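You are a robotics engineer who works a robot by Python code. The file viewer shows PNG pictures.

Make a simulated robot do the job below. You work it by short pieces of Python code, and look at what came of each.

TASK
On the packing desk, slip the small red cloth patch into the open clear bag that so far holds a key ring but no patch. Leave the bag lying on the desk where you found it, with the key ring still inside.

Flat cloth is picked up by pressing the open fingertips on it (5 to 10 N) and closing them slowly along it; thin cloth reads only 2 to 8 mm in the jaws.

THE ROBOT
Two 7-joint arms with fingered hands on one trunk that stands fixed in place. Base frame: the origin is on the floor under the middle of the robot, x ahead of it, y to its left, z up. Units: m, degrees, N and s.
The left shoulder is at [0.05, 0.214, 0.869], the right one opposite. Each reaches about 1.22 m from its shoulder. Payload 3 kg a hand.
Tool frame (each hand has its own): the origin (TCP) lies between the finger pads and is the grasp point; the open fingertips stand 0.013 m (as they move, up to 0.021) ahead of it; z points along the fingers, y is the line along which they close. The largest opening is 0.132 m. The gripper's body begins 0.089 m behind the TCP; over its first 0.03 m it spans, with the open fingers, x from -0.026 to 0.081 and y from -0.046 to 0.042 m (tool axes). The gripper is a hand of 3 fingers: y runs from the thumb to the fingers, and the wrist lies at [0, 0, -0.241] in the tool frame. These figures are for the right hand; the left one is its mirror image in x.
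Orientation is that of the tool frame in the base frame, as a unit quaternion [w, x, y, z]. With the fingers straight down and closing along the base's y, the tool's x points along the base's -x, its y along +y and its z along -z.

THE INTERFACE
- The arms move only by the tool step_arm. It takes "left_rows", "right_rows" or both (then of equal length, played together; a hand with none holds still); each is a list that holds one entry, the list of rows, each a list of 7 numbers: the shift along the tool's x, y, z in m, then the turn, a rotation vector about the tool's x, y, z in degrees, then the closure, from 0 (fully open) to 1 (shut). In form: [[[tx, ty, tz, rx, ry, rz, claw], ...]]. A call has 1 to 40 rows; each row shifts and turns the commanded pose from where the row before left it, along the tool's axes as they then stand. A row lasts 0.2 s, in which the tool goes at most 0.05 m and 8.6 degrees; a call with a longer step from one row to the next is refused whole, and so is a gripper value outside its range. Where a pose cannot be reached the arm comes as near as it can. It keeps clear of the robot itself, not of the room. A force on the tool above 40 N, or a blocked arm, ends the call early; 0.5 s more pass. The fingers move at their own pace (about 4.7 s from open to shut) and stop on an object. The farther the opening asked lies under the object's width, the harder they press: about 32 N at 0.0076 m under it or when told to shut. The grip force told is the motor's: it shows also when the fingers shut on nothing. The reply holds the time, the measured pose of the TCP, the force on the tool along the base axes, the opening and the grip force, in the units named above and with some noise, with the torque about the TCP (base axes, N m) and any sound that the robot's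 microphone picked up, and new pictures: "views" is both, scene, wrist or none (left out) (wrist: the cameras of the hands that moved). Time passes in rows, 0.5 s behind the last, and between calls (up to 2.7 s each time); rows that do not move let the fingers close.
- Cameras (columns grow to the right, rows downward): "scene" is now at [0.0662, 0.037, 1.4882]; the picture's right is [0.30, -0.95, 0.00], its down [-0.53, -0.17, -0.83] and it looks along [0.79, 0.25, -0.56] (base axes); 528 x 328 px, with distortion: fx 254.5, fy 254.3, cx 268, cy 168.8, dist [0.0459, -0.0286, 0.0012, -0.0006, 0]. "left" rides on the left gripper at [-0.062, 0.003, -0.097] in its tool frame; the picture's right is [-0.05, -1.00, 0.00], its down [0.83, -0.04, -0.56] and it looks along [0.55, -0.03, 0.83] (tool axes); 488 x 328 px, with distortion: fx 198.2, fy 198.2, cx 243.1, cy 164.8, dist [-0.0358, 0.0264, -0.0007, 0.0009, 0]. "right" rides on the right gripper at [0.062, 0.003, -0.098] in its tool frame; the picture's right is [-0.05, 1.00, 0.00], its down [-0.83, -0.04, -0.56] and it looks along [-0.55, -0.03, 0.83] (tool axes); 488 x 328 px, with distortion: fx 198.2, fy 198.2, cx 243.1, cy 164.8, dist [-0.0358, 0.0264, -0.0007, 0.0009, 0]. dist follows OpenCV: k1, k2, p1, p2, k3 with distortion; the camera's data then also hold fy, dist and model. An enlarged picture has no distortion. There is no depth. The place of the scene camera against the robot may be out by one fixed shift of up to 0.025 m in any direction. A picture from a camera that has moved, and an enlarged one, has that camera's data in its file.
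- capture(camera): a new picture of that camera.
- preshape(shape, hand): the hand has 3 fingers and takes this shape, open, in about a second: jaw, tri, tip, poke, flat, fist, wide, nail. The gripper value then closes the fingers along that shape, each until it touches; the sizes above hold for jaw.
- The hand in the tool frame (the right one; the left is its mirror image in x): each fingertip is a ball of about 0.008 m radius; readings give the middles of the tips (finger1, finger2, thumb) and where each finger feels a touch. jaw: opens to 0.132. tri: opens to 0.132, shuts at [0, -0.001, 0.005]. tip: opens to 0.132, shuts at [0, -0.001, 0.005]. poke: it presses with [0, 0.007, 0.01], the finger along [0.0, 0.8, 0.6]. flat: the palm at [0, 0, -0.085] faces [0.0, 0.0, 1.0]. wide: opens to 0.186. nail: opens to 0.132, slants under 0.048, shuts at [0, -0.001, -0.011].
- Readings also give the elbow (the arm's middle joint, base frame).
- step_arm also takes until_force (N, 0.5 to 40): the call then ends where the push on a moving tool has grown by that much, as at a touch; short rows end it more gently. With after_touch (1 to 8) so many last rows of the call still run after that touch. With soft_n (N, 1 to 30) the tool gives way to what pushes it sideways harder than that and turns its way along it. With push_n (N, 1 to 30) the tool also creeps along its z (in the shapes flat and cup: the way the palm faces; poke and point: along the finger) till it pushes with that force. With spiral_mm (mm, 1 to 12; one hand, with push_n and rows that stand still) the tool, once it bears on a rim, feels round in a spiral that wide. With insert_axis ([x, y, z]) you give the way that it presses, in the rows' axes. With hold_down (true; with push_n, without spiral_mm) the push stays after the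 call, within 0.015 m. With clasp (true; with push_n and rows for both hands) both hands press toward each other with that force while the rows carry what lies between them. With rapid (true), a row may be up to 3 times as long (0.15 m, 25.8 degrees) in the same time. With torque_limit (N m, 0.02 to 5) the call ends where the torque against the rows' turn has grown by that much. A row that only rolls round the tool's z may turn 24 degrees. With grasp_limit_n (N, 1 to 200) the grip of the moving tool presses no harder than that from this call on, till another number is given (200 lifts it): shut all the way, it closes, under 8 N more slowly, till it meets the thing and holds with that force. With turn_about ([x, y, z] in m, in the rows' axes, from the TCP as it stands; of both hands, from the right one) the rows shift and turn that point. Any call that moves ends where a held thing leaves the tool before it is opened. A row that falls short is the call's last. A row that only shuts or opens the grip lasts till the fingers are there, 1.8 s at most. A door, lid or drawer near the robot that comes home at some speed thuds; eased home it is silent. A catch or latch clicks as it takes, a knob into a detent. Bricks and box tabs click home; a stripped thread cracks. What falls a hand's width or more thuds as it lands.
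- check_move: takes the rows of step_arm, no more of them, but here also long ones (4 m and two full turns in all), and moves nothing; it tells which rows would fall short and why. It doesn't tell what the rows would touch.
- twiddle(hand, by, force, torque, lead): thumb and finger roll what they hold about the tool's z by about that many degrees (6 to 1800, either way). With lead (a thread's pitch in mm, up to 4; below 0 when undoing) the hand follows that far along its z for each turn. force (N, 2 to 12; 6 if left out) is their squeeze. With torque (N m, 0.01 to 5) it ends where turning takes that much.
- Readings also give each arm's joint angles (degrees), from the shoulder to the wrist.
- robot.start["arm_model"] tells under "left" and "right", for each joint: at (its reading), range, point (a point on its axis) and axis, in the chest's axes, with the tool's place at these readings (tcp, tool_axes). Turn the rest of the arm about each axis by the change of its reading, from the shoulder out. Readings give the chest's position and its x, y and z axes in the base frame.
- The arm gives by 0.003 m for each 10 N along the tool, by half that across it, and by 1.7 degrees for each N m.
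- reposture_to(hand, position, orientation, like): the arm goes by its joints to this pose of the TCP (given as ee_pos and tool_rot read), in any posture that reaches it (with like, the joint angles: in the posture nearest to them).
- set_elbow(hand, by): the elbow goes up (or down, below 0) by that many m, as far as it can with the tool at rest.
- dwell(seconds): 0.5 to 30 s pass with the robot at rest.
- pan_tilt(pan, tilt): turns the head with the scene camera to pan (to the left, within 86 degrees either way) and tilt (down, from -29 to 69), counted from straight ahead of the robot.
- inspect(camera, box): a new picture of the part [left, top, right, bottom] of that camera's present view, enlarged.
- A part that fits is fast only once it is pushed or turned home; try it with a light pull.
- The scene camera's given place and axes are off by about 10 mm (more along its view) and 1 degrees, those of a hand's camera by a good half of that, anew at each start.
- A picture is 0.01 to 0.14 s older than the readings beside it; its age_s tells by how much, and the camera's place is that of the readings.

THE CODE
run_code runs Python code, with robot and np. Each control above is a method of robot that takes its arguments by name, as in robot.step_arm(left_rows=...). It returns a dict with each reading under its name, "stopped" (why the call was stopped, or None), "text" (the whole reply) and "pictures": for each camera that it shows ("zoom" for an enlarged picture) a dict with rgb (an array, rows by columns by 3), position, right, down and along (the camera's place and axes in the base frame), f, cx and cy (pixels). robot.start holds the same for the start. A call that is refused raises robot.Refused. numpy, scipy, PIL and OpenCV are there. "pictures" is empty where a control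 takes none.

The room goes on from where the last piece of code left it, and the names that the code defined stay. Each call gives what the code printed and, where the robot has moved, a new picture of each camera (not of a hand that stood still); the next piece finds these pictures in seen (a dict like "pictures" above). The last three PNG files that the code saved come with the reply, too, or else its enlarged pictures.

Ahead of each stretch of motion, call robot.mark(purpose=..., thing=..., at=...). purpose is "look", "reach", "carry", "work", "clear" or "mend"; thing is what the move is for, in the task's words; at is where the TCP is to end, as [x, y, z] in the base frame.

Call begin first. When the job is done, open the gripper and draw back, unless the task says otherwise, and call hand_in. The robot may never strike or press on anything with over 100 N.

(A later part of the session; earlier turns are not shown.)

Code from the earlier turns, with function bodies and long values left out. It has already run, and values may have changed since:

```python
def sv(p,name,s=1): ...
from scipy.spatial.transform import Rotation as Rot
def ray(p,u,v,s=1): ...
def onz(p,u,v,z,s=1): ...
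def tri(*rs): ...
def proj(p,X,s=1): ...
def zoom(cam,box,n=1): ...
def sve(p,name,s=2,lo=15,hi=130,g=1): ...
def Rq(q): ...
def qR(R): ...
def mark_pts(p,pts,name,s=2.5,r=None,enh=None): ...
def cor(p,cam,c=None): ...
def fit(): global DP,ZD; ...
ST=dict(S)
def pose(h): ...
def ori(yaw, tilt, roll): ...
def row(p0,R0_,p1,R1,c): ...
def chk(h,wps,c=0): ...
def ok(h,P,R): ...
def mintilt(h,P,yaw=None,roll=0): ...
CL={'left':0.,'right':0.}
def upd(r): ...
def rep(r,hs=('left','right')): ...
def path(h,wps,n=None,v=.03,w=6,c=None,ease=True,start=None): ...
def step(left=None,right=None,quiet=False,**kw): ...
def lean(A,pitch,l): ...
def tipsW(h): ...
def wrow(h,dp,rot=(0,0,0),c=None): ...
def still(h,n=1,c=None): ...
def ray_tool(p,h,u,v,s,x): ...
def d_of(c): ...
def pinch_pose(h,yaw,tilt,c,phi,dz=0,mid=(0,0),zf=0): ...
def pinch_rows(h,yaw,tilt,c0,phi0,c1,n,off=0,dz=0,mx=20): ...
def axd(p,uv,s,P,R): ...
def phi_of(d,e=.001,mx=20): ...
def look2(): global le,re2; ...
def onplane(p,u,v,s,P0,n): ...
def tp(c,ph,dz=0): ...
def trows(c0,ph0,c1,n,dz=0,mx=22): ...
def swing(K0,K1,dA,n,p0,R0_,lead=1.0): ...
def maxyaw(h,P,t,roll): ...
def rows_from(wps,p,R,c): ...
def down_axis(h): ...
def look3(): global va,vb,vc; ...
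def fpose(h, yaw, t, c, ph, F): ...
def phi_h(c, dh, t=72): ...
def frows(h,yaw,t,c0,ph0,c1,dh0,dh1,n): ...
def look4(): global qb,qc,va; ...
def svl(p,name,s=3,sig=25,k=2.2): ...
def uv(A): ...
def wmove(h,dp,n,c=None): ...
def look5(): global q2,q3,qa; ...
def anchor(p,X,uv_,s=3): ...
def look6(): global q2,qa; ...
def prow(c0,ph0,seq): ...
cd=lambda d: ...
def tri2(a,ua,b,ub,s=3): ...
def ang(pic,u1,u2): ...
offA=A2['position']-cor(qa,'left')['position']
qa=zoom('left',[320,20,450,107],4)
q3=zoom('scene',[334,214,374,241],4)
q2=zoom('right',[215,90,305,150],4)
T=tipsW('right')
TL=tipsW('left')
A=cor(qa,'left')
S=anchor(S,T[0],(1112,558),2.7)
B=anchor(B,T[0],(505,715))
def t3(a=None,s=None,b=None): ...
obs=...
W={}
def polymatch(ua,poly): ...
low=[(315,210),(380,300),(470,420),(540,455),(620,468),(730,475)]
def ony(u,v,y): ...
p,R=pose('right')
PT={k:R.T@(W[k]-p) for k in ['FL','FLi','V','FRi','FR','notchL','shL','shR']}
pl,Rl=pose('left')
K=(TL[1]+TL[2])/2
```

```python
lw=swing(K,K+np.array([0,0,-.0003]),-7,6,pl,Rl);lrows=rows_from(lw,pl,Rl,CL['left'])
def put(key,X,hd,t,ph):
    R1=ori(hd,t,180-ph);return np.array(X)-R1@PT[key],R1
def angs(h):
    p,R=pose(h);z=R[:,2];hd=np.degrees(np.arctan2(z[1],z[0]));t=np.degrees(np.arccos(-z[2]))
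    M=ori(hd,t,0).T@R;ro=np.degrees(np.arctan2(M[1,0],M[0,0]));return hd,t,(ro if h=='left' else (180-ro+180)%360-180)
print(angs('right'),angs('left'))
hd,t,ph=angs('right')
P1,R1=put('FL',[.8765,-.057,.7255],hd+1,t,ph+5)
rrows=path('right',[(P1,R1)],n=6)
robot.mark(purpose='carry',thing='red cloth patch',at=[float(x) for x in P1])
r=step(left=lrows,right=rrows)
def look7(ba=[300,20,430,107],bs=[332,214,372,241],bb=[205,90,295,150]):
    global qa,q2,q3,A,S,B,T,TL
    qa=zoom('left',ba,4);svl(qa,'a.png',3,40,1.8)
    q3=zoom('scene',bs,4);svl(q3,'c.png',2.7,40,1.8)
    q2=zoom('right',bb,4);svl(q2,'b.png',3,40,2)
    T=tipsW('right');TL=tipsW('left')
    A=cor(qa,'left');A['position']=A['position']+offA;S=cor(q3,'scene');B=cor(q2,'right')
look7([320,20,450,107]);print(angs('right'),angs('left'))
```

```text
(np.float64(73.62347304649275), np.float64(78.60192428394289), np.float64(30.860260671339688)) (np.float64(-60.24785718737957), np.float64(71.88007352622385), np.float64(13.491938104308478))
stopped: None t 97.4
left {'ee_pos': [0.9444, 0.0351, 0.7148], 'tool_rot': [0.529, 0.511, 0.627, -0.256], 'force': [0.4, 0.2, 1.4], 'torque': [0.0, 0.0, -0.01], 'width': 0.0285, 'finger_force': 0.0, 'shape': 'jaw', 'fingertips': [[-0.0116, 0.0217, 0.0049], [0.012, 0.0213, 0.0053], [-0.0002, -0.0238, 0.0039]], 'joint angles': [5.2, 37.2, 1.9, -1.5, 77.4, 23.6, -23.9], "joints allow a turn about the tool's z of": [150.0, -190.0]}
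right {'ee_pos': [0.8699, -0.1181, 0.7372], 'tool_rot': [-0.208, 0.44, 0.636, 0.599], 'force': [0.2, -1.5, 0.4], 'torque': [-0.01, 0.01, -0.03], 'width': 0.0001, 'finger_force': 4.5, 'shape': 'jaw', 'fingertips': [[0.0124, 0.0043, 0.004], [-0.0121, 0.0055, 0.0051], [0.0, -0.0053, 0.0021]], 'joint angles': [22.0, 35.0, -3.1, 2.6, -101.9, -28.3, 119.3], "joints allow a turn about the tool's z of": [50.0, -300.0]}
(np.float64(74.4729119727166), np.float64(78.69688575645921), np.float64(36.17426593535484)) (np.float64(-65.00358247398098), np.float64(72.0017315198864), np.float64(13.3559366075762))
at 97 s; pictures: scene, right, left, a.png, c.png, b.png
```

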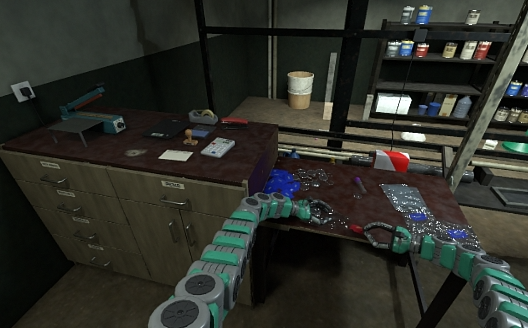

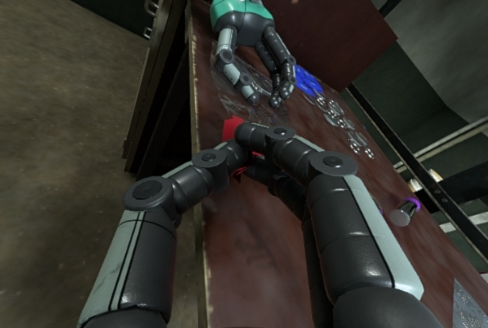

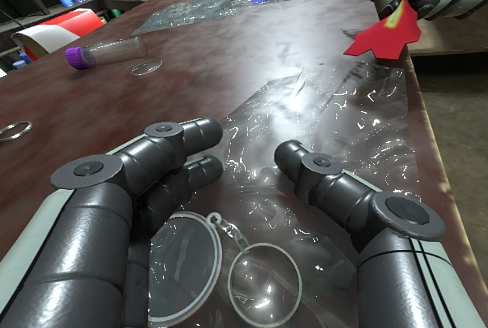

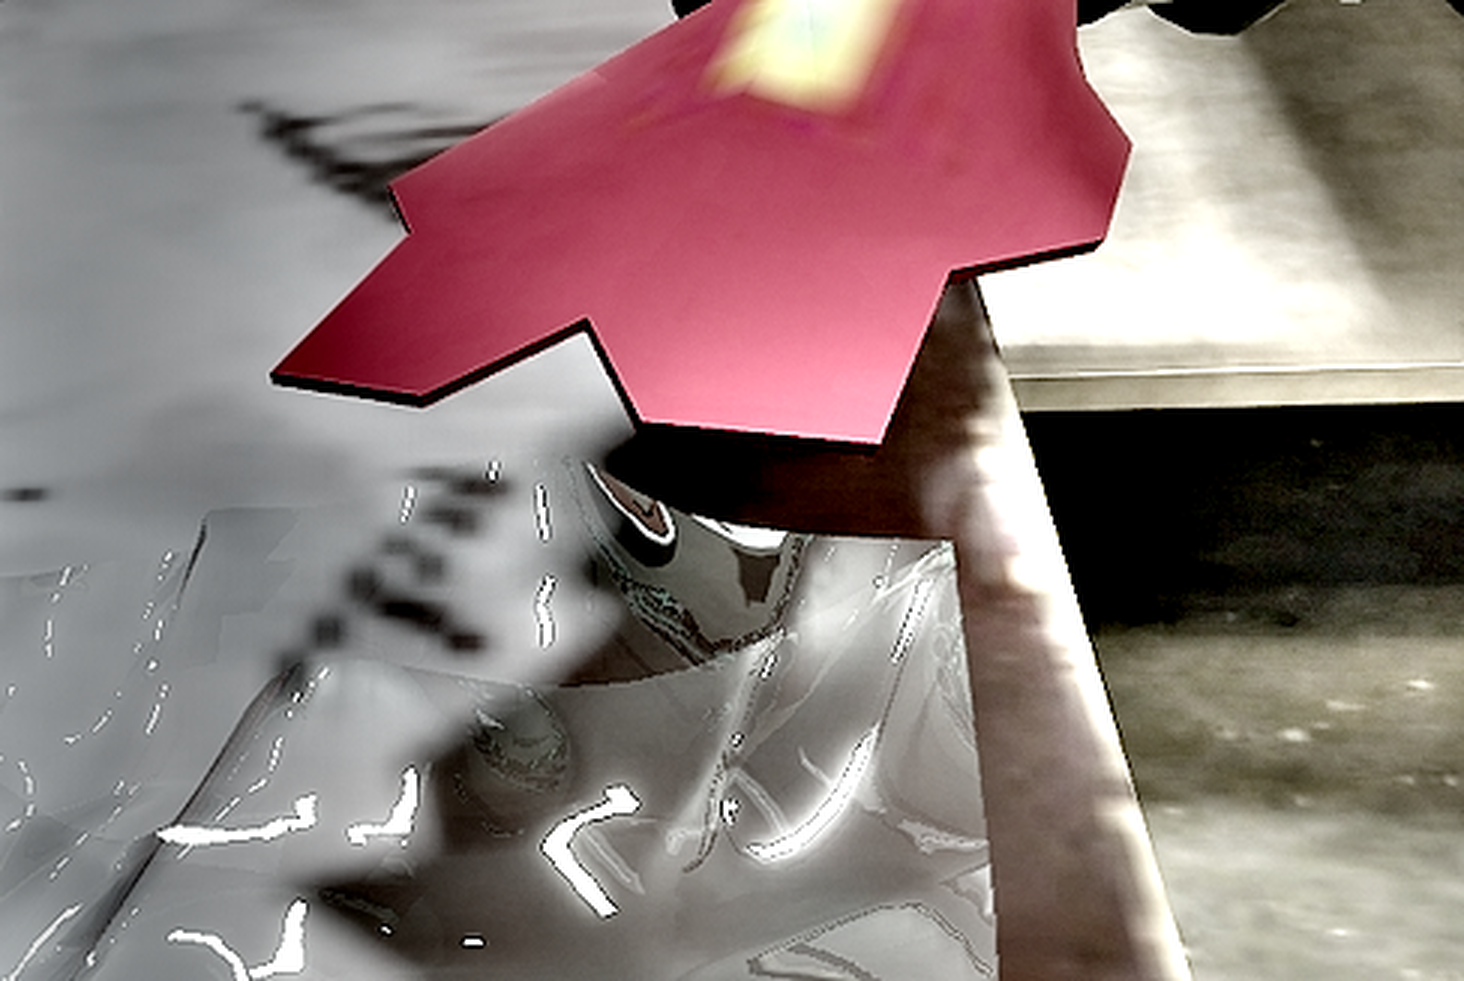

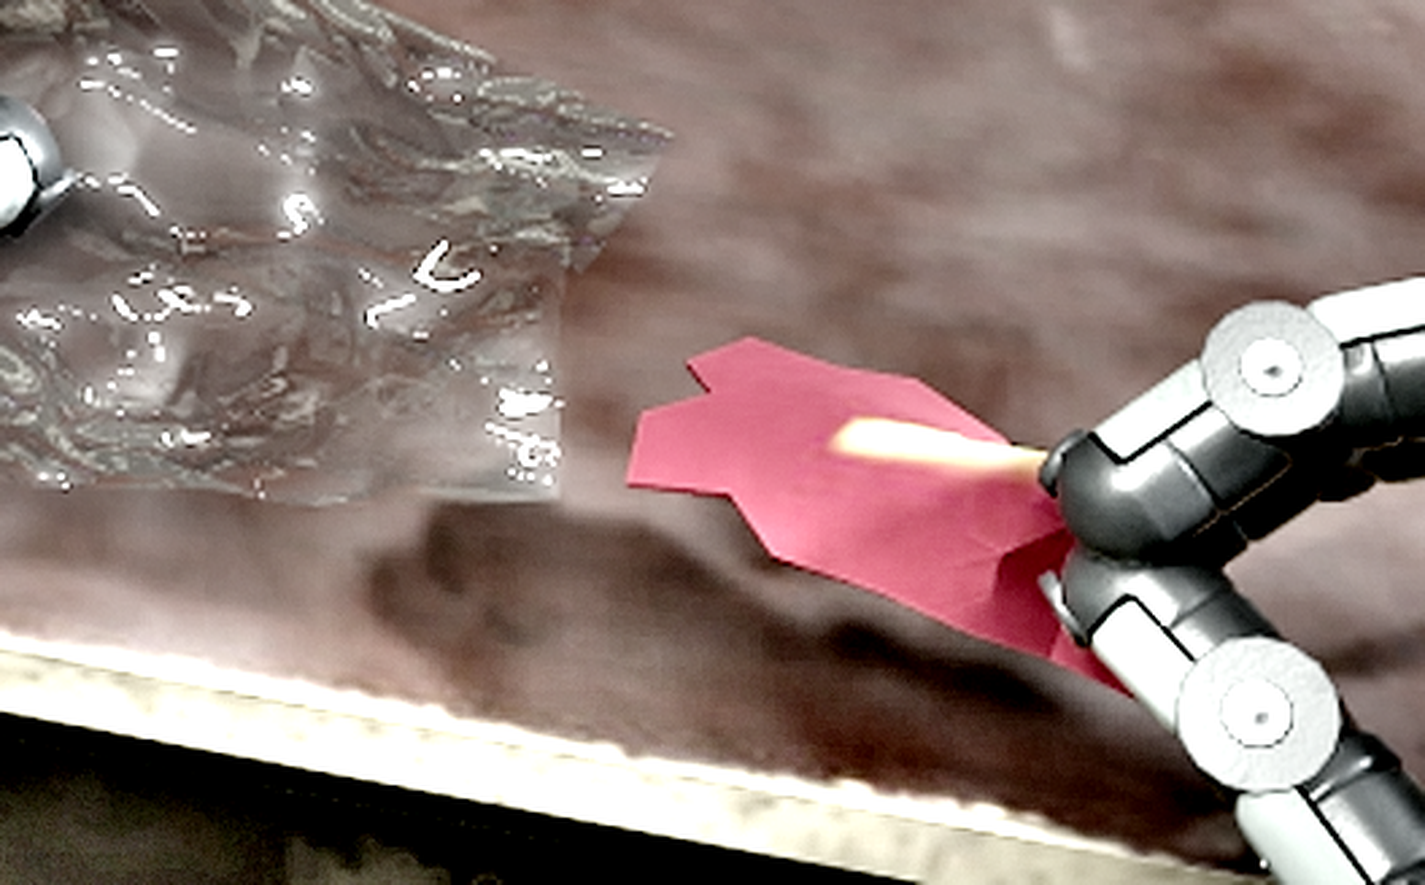

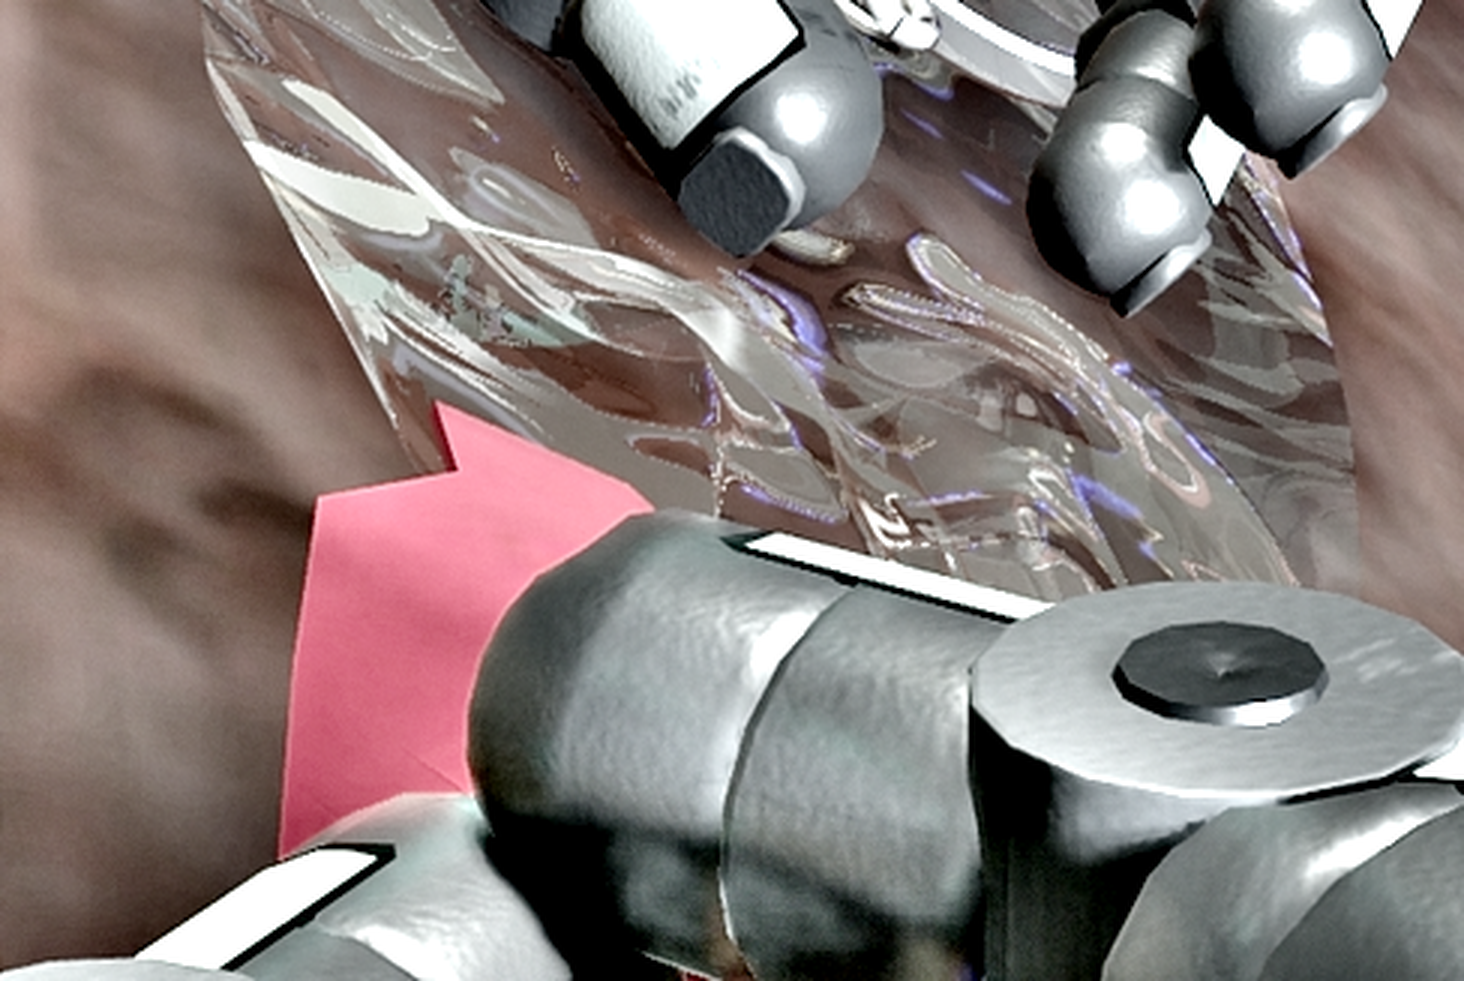

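```python
S=anchor(S,T[0],(1116,500),2.7);B=anchor(B,T[0],(668,715))
obs={'FL':((880,441),(627,484),(436,401)),'FLi':((640,421),(643,412),(627,483)),'V':((586,319),(710,392),None),'FRi':((425,396),(687,360),None),'FR':((272,373),(750,337),None),'notchL':((950,271),(730,495),(456,468)),'shL':((1103,239),(776,555),(317,498)),'shR':((390,187),(917,380),None),'corner':((955,540),(558,497),None),'crest':((540,450),(562,335),None),'pleat':((207,510),(570,260),None)}
for k,v in obs.items():
    X,e=t3(*v);W[k]=X;print(k,X,e, proj(B,X,3))
for ua in [(870,580),(780,630),(680,672),(560,687),(450,680),(330,660)]:print('low',ony(*ua,-.050))
for ua in [(850,537),(750,527),(650,495),(590,458),(520,450),(440,480),(330,503),(207,510)]:print('top',ony(*ua,-.047))
```

```text
FL [ 0.8776 -0.0588  0.7243] [0.0006 0.0003 0.0005] [430.2814 393.6544]
FLi [ 0.8893 -0.0598  0.7251] [0.0006 0.0006 0.0003] [625.9323 477.6185]
V [ 0.8926 -0.067   0.7276] [0.0005 0.0005] [723.3733 555.219 ]
FRi [ 0.9003 -0.0643  0.7247] [0.0007 0.0007] [799.5127 610.0457]
FR [ 0.909  -0.0719  0.7226] [0.0006 0.0006] [926.8891 783.0517]
notchL [ 0.8753 -0.0702  0.7284] [0.0006 0.0004 0.0003] [451.852  462.8009]
shL [ 0.8675 -0.0759  0.7276] [0.0007 0.0006 0.0003] [313.5778 492.458 ]
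shR [ 0.9043 -0.0914  0.7258] [0.0006 0.0006] [962.1383 986.7913]
corner [ 0.8737 -0.0507  0.7232] [0.0005 0.0005] [344.8324 285.0174]
crest [ 0.8949 -0.0488  0.7291] [0.0009 0.0009] [724.7014 335.4693]
pleat [ 0.9113 -0.0491  0.7258] [0.0013 0.0013] [920.2574 487.1729]
low [ 0.8765 -0.05    0.7209]
low [ 0.8797 -0.05    0.7179]
low [ 0.8837 -0.05    0.7152]
low [ 0.8894 -0.05    0.7141]
low [ 0.8953 -0.05    0.7143]
low [ 0.902  -0.05    0.7153]
top [ 0.8789 -0.047   0.7247]
top [ 0.8835 -0.047   0.7252]
top [ 0.8887 -0.047   0.7268]
top [ 0.892  -0.047   0.7288]
top [ 0.8954 -0.047   0.7292]
top [ 0.8989 -0.047   0.7276]
top [ 0.9041 -0.047   0.7262]
top [ 0.9104 -0.047   0.7258]
at 97 s; pictures: none, as the robot has not moved
```

```python
for ua in [(170,555),(0,575)]:print('top',ony(*ua,-.049))
p,R=pose('right')
PT={k:R.T@(W[k]-p) for k in PT}
wp=[[.8825,-.056,.7218],[.8835,-.051,.7206],[.8838,-.046,.7200],[.884,-.041,.7197],[.8845,-.036,.7194],[.886,-.032,.719],[.887,-.029,.7185]]
rows=rows_from([(p+np.array(w)-W['FL'],R) for w in wp],p,R,1.)
robot.mark(purpose='carry',thing='red cloth patch into the bag',at=[0.885,-0.07,0.728])
r=step(right=rows,left=wmove('left',[0,0,-.0015],2)+still('left',5))
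look7([310,20,440,107]);print(pose('right')[0]+pose('right')[1]@PT['FL'])
```

```text
top [ 0.912 -0.049  0.722]
top [ 0.9215 -0.049   0.7206]
stopped: None t 99.3
left {'ee_pos': [0.9445, 0.0348, 0.7144], 'tool_rot': [0.53, 0.511, 0.626, -0.257], 'force': [-1.1, 0.1, 5.2], 'torque': [0.0, -0.05, -0.01], 'width': 0.0286, 'finger_force': 0.0, 'shape': 'jaw', 'fingertips': [[-0.0116, 0.0217, 0.0049], [0.0121, 0.0222, 0.0059], [0.0001, -0.0226, 0.004]], 'joint angles': [5.2, 37.3, 1.9, -1.7, 77.4, 23.6, -23.4], "joints allow a turn about the tool's z of": [140.0, -190.0]}
right {'ee_pos': [0.8785, -0.0892, 0.7321], 'tool_rot': [-0.209, 0.44, 0.635, 0.599], 'force': [0.3, -0.1, 0.4], 'torque': [0.0, -0.02, 0.03], 'width': 0.0001, 'finger_force': 4.1, 'shape': 'jaw', 'fingertips': [[0.0124, 0.0043, 0.004], [-0.0121, 0.0055, 0.0051], [0.0, -0.0053, 0.0021]], 'joint angles': [14.7, 35.3, 0.2, 2.2, -100.0, -28.3, 119.9], "joints allow a turn about the tool's z of": [50.0, -300.0]}
[ 0.8861 -0.0298  0.7193]
at 99 s; pictures: scene, right, a.png, c.png, b.png
```

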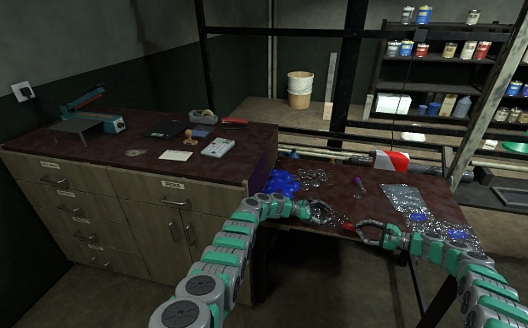

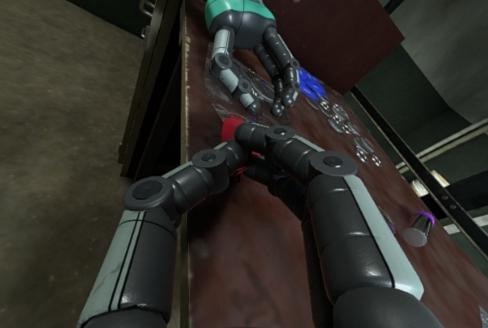

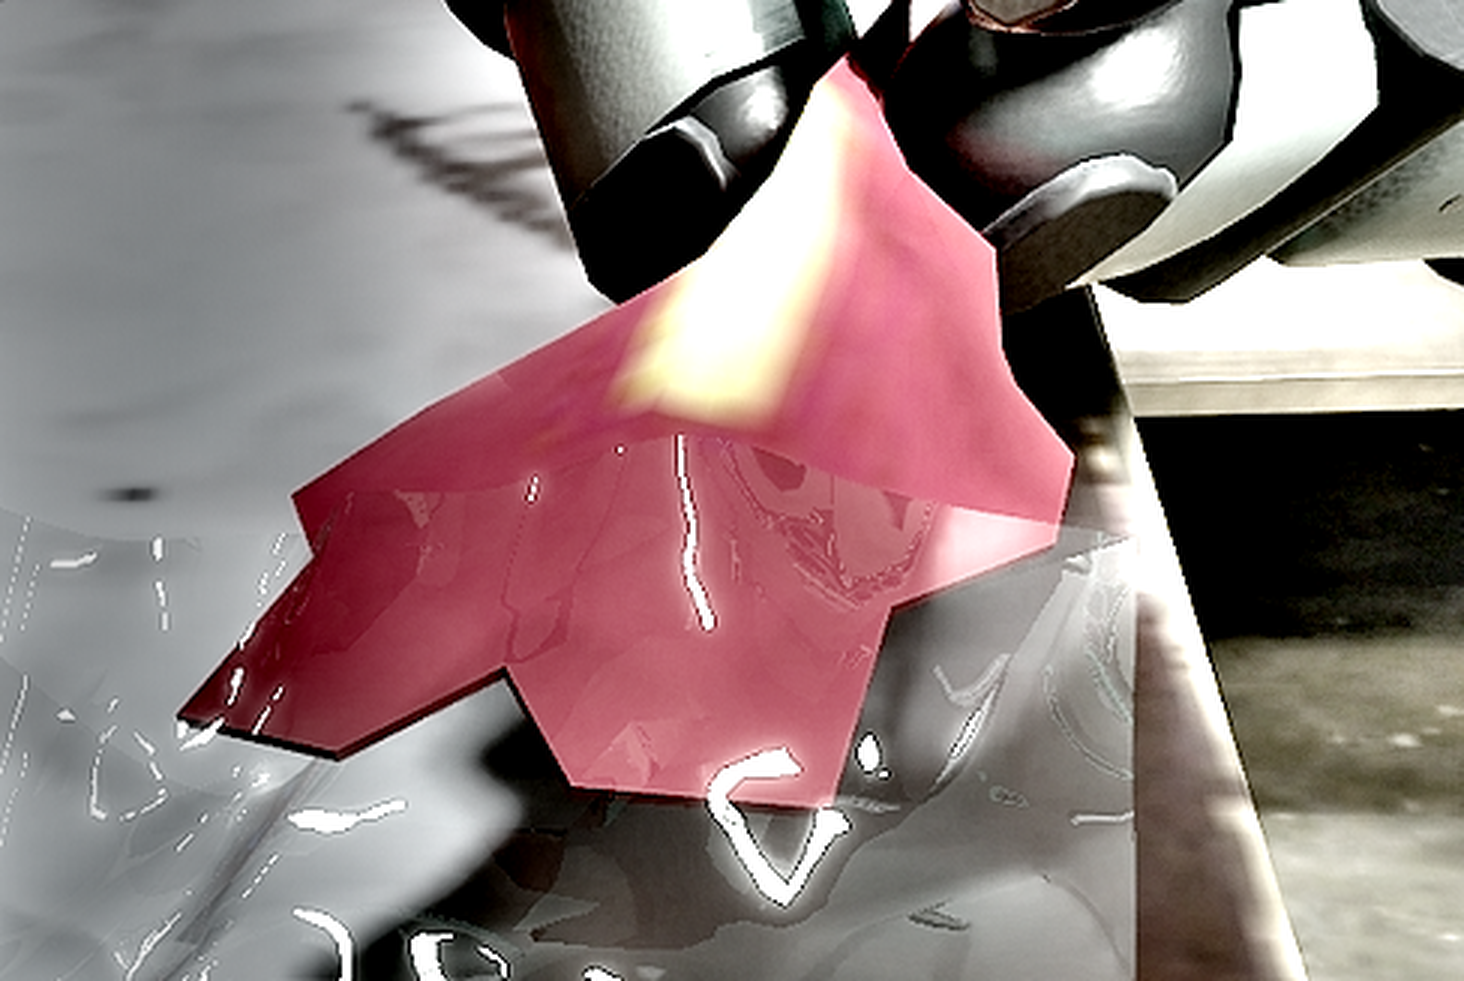

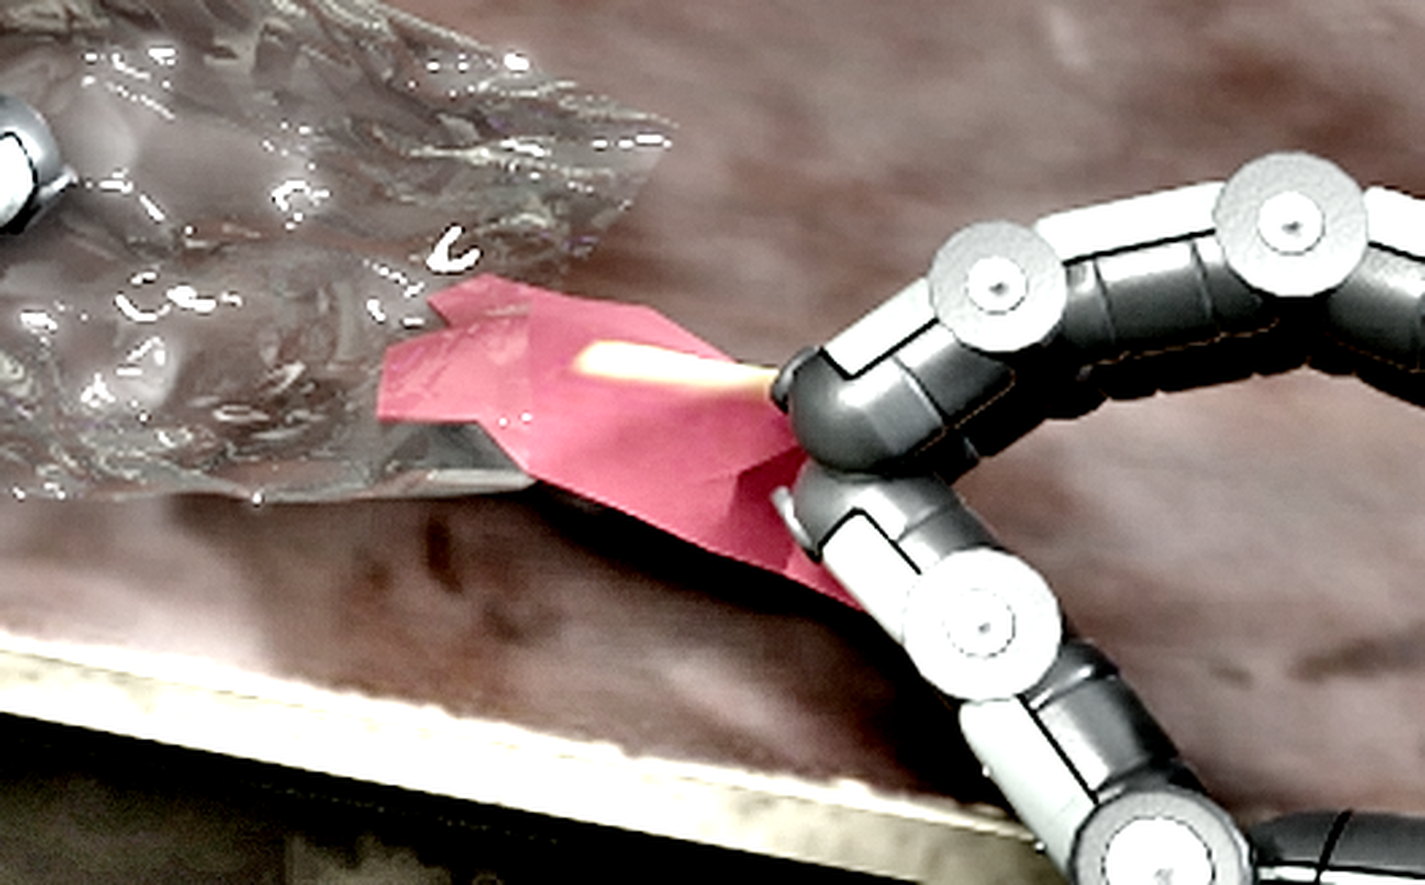

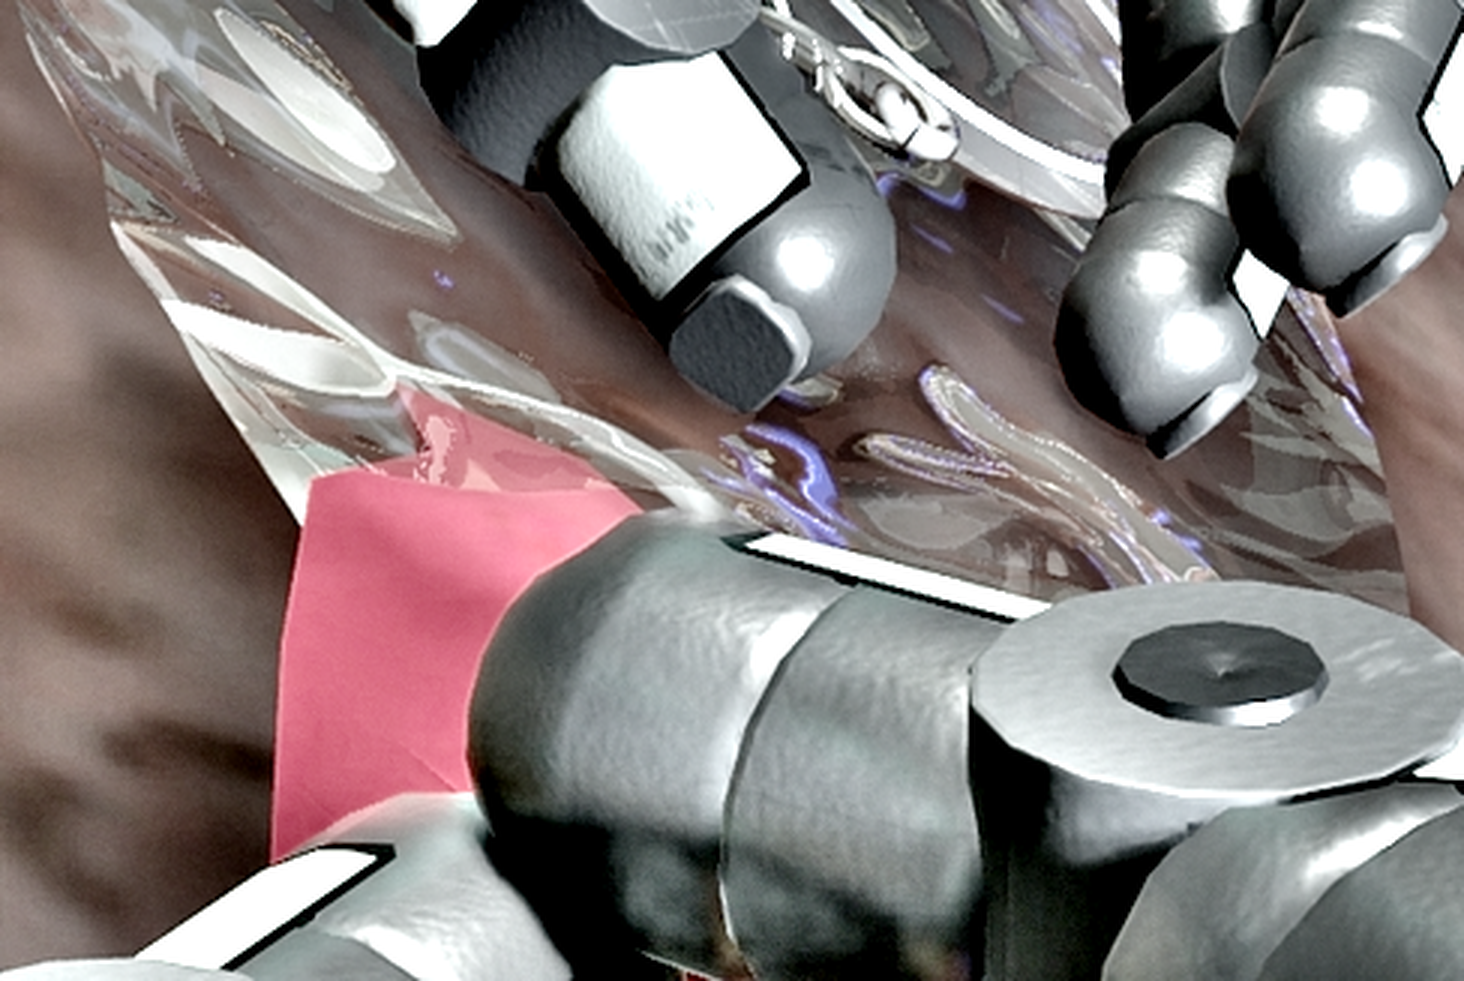

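```python
p,R=pose('right');hd,t,ph=angs('right')
P1=np.array([.894,-.064,.7295]);R1=ori(74,74.5,180-ph)
rows=path('right',[(P1,R1)],n=8,ease=False)
r=step(right=rows)
look7([280,20,440,127],[328,212,368,239],[195,90,315,170])
```

```text
stopped: None t 101.4
right {'ee_pos': [0.8933, -0.0631, 0.7299], 'tool_rot': [-0.196, 0.455, 0.652, 0.574], 'force': [-1.2, 0.4, -0.1], 'torque': [-0.02, -0.02, 0.03], 'width': 0.0001, 'finger_force': 4.6, 'shape': 'jaw', 'fingertips': [[0.0124, 0.0043, 0.004], [-0.0121, 0.0055, 0.0051], [0.0, -0.0053, 0.0021]], 'joint angles': [11.8, 35.4, 0.2, 1.2, -103.1, -27.1, 124.5], "joints allow a turn about the tool's z of": [40.0, -300.0]}
at 102 s; pictures: scene, right, left, a.png, c.png, b.png
```

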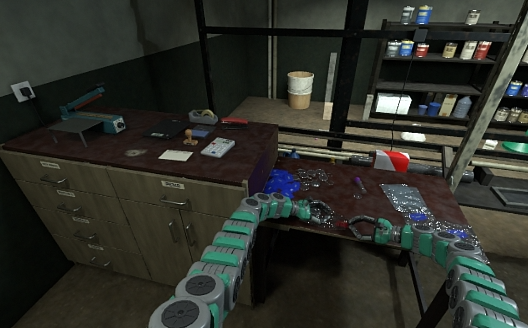

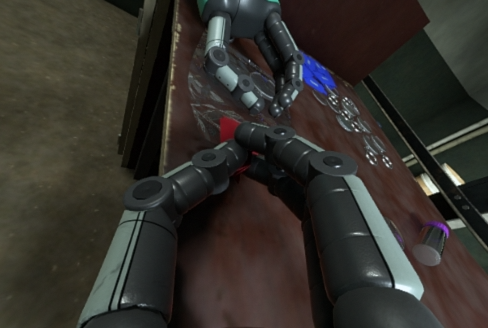

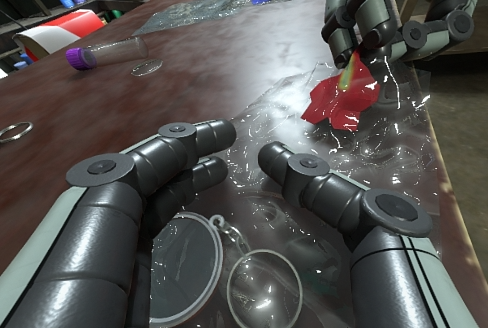

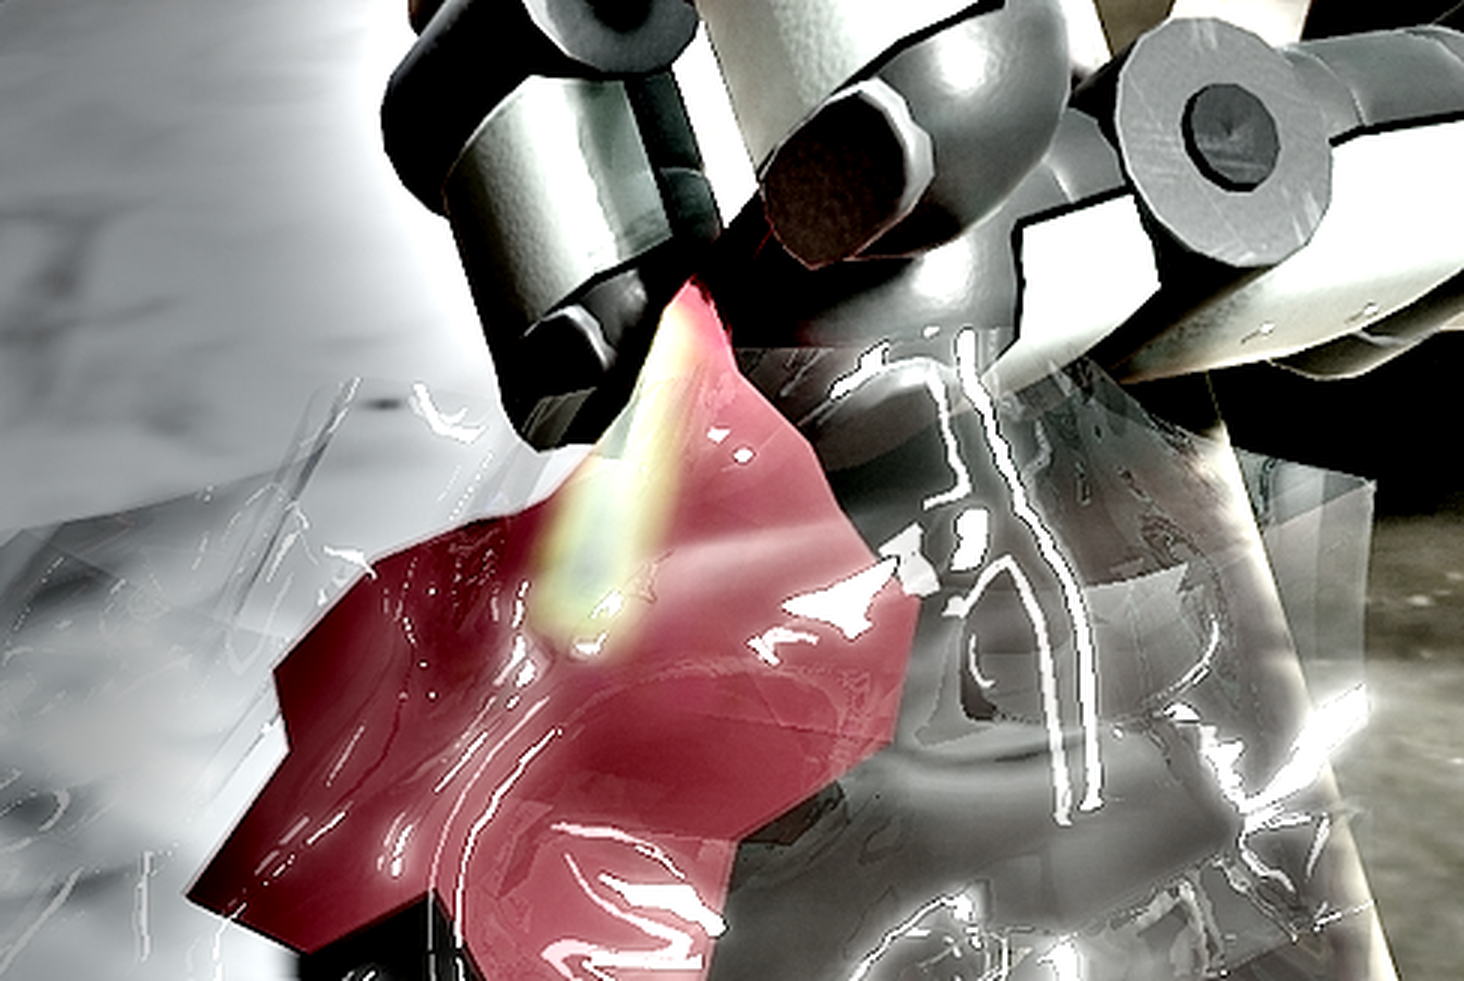

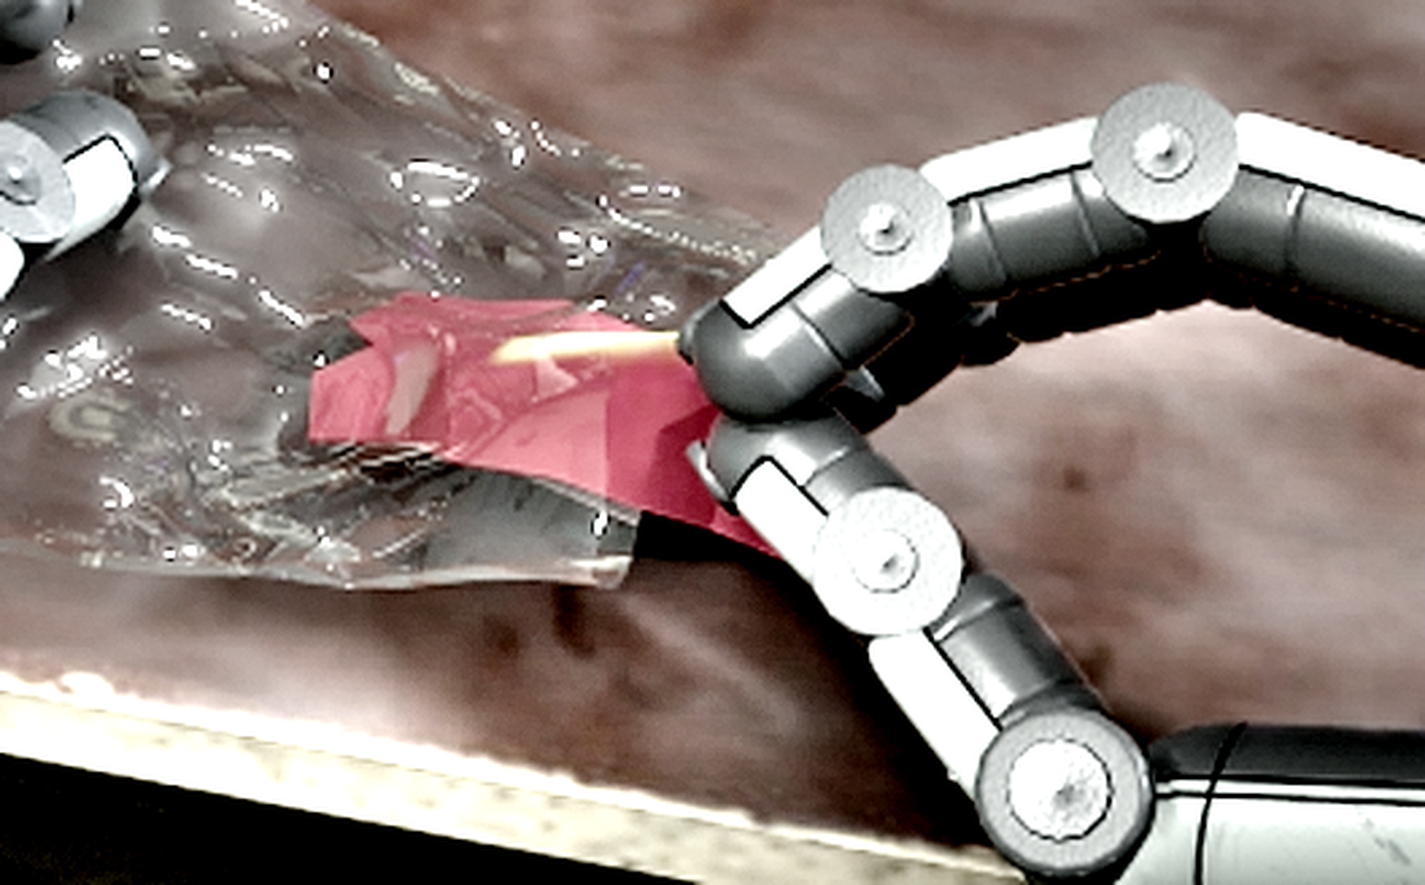

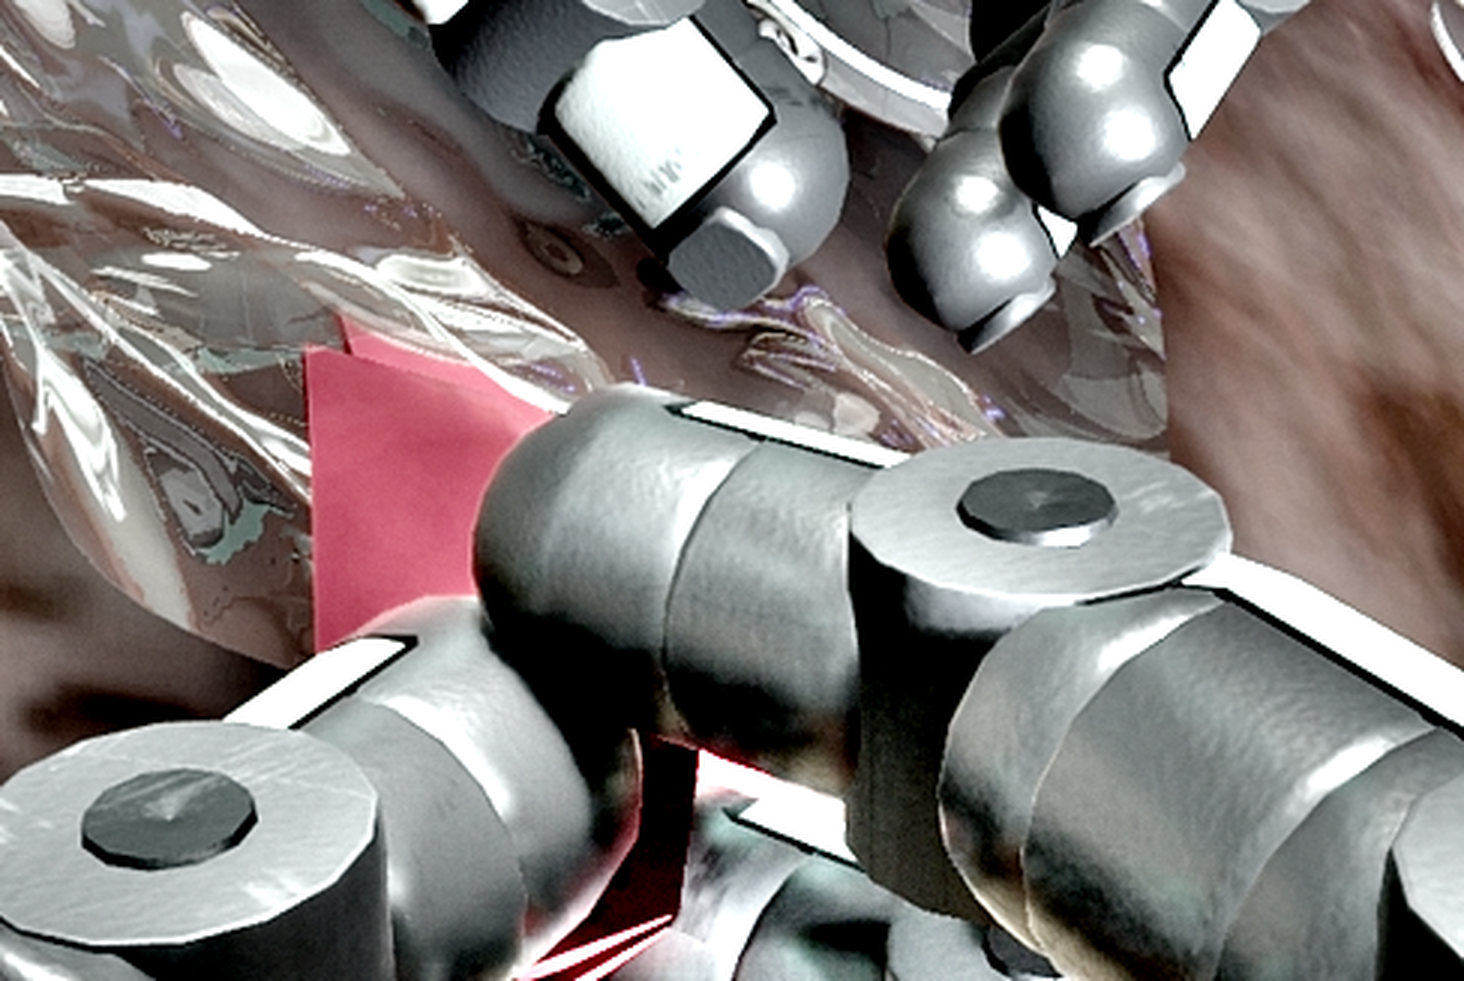

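```python
print({k:ST[k] for k in ST if k.startswith('left')})
r=robot.capture(camera='left');print(r['text'][:1500])
look7([280,20,450,140],[326,210,370,240],[185,90,315,177])
```

```text
{'left_ee_pos': [0.9446, 0.0349, 0.7144], 'left_tool_rot': [0.529, 0.513, 0.626, -0.257], 'left_force': [0.5, -0.6, 4.1], 'left_torque': [0.02, -0.14, -0.02], 'left_width': 0.027, 'left_finger_force': 9.1, 'left_shape': 'jaw', 'left_fingertips': [[-0.0123, 0.0194, 0.0041], [0.0118, 0.0206, 0.0051], [0.0, -0.02, 0.0032]], 'left_joint angles': [5.2, 37.3, 1.9, -1.8, 77.4, 23.6, -23.4], 'left_elbow': [0.5909, 0.2844, 0.8754], "left joints allow a turn about the tool's z of": [140.0, -190.0], 'left_touch': [None, None, [0.006, -0.0261, 0.0117]], 'left_mean force': [-0.41, 0.38, 6.24]}
taken
at 102 s; pictures: a.png, c.png, b.png
```

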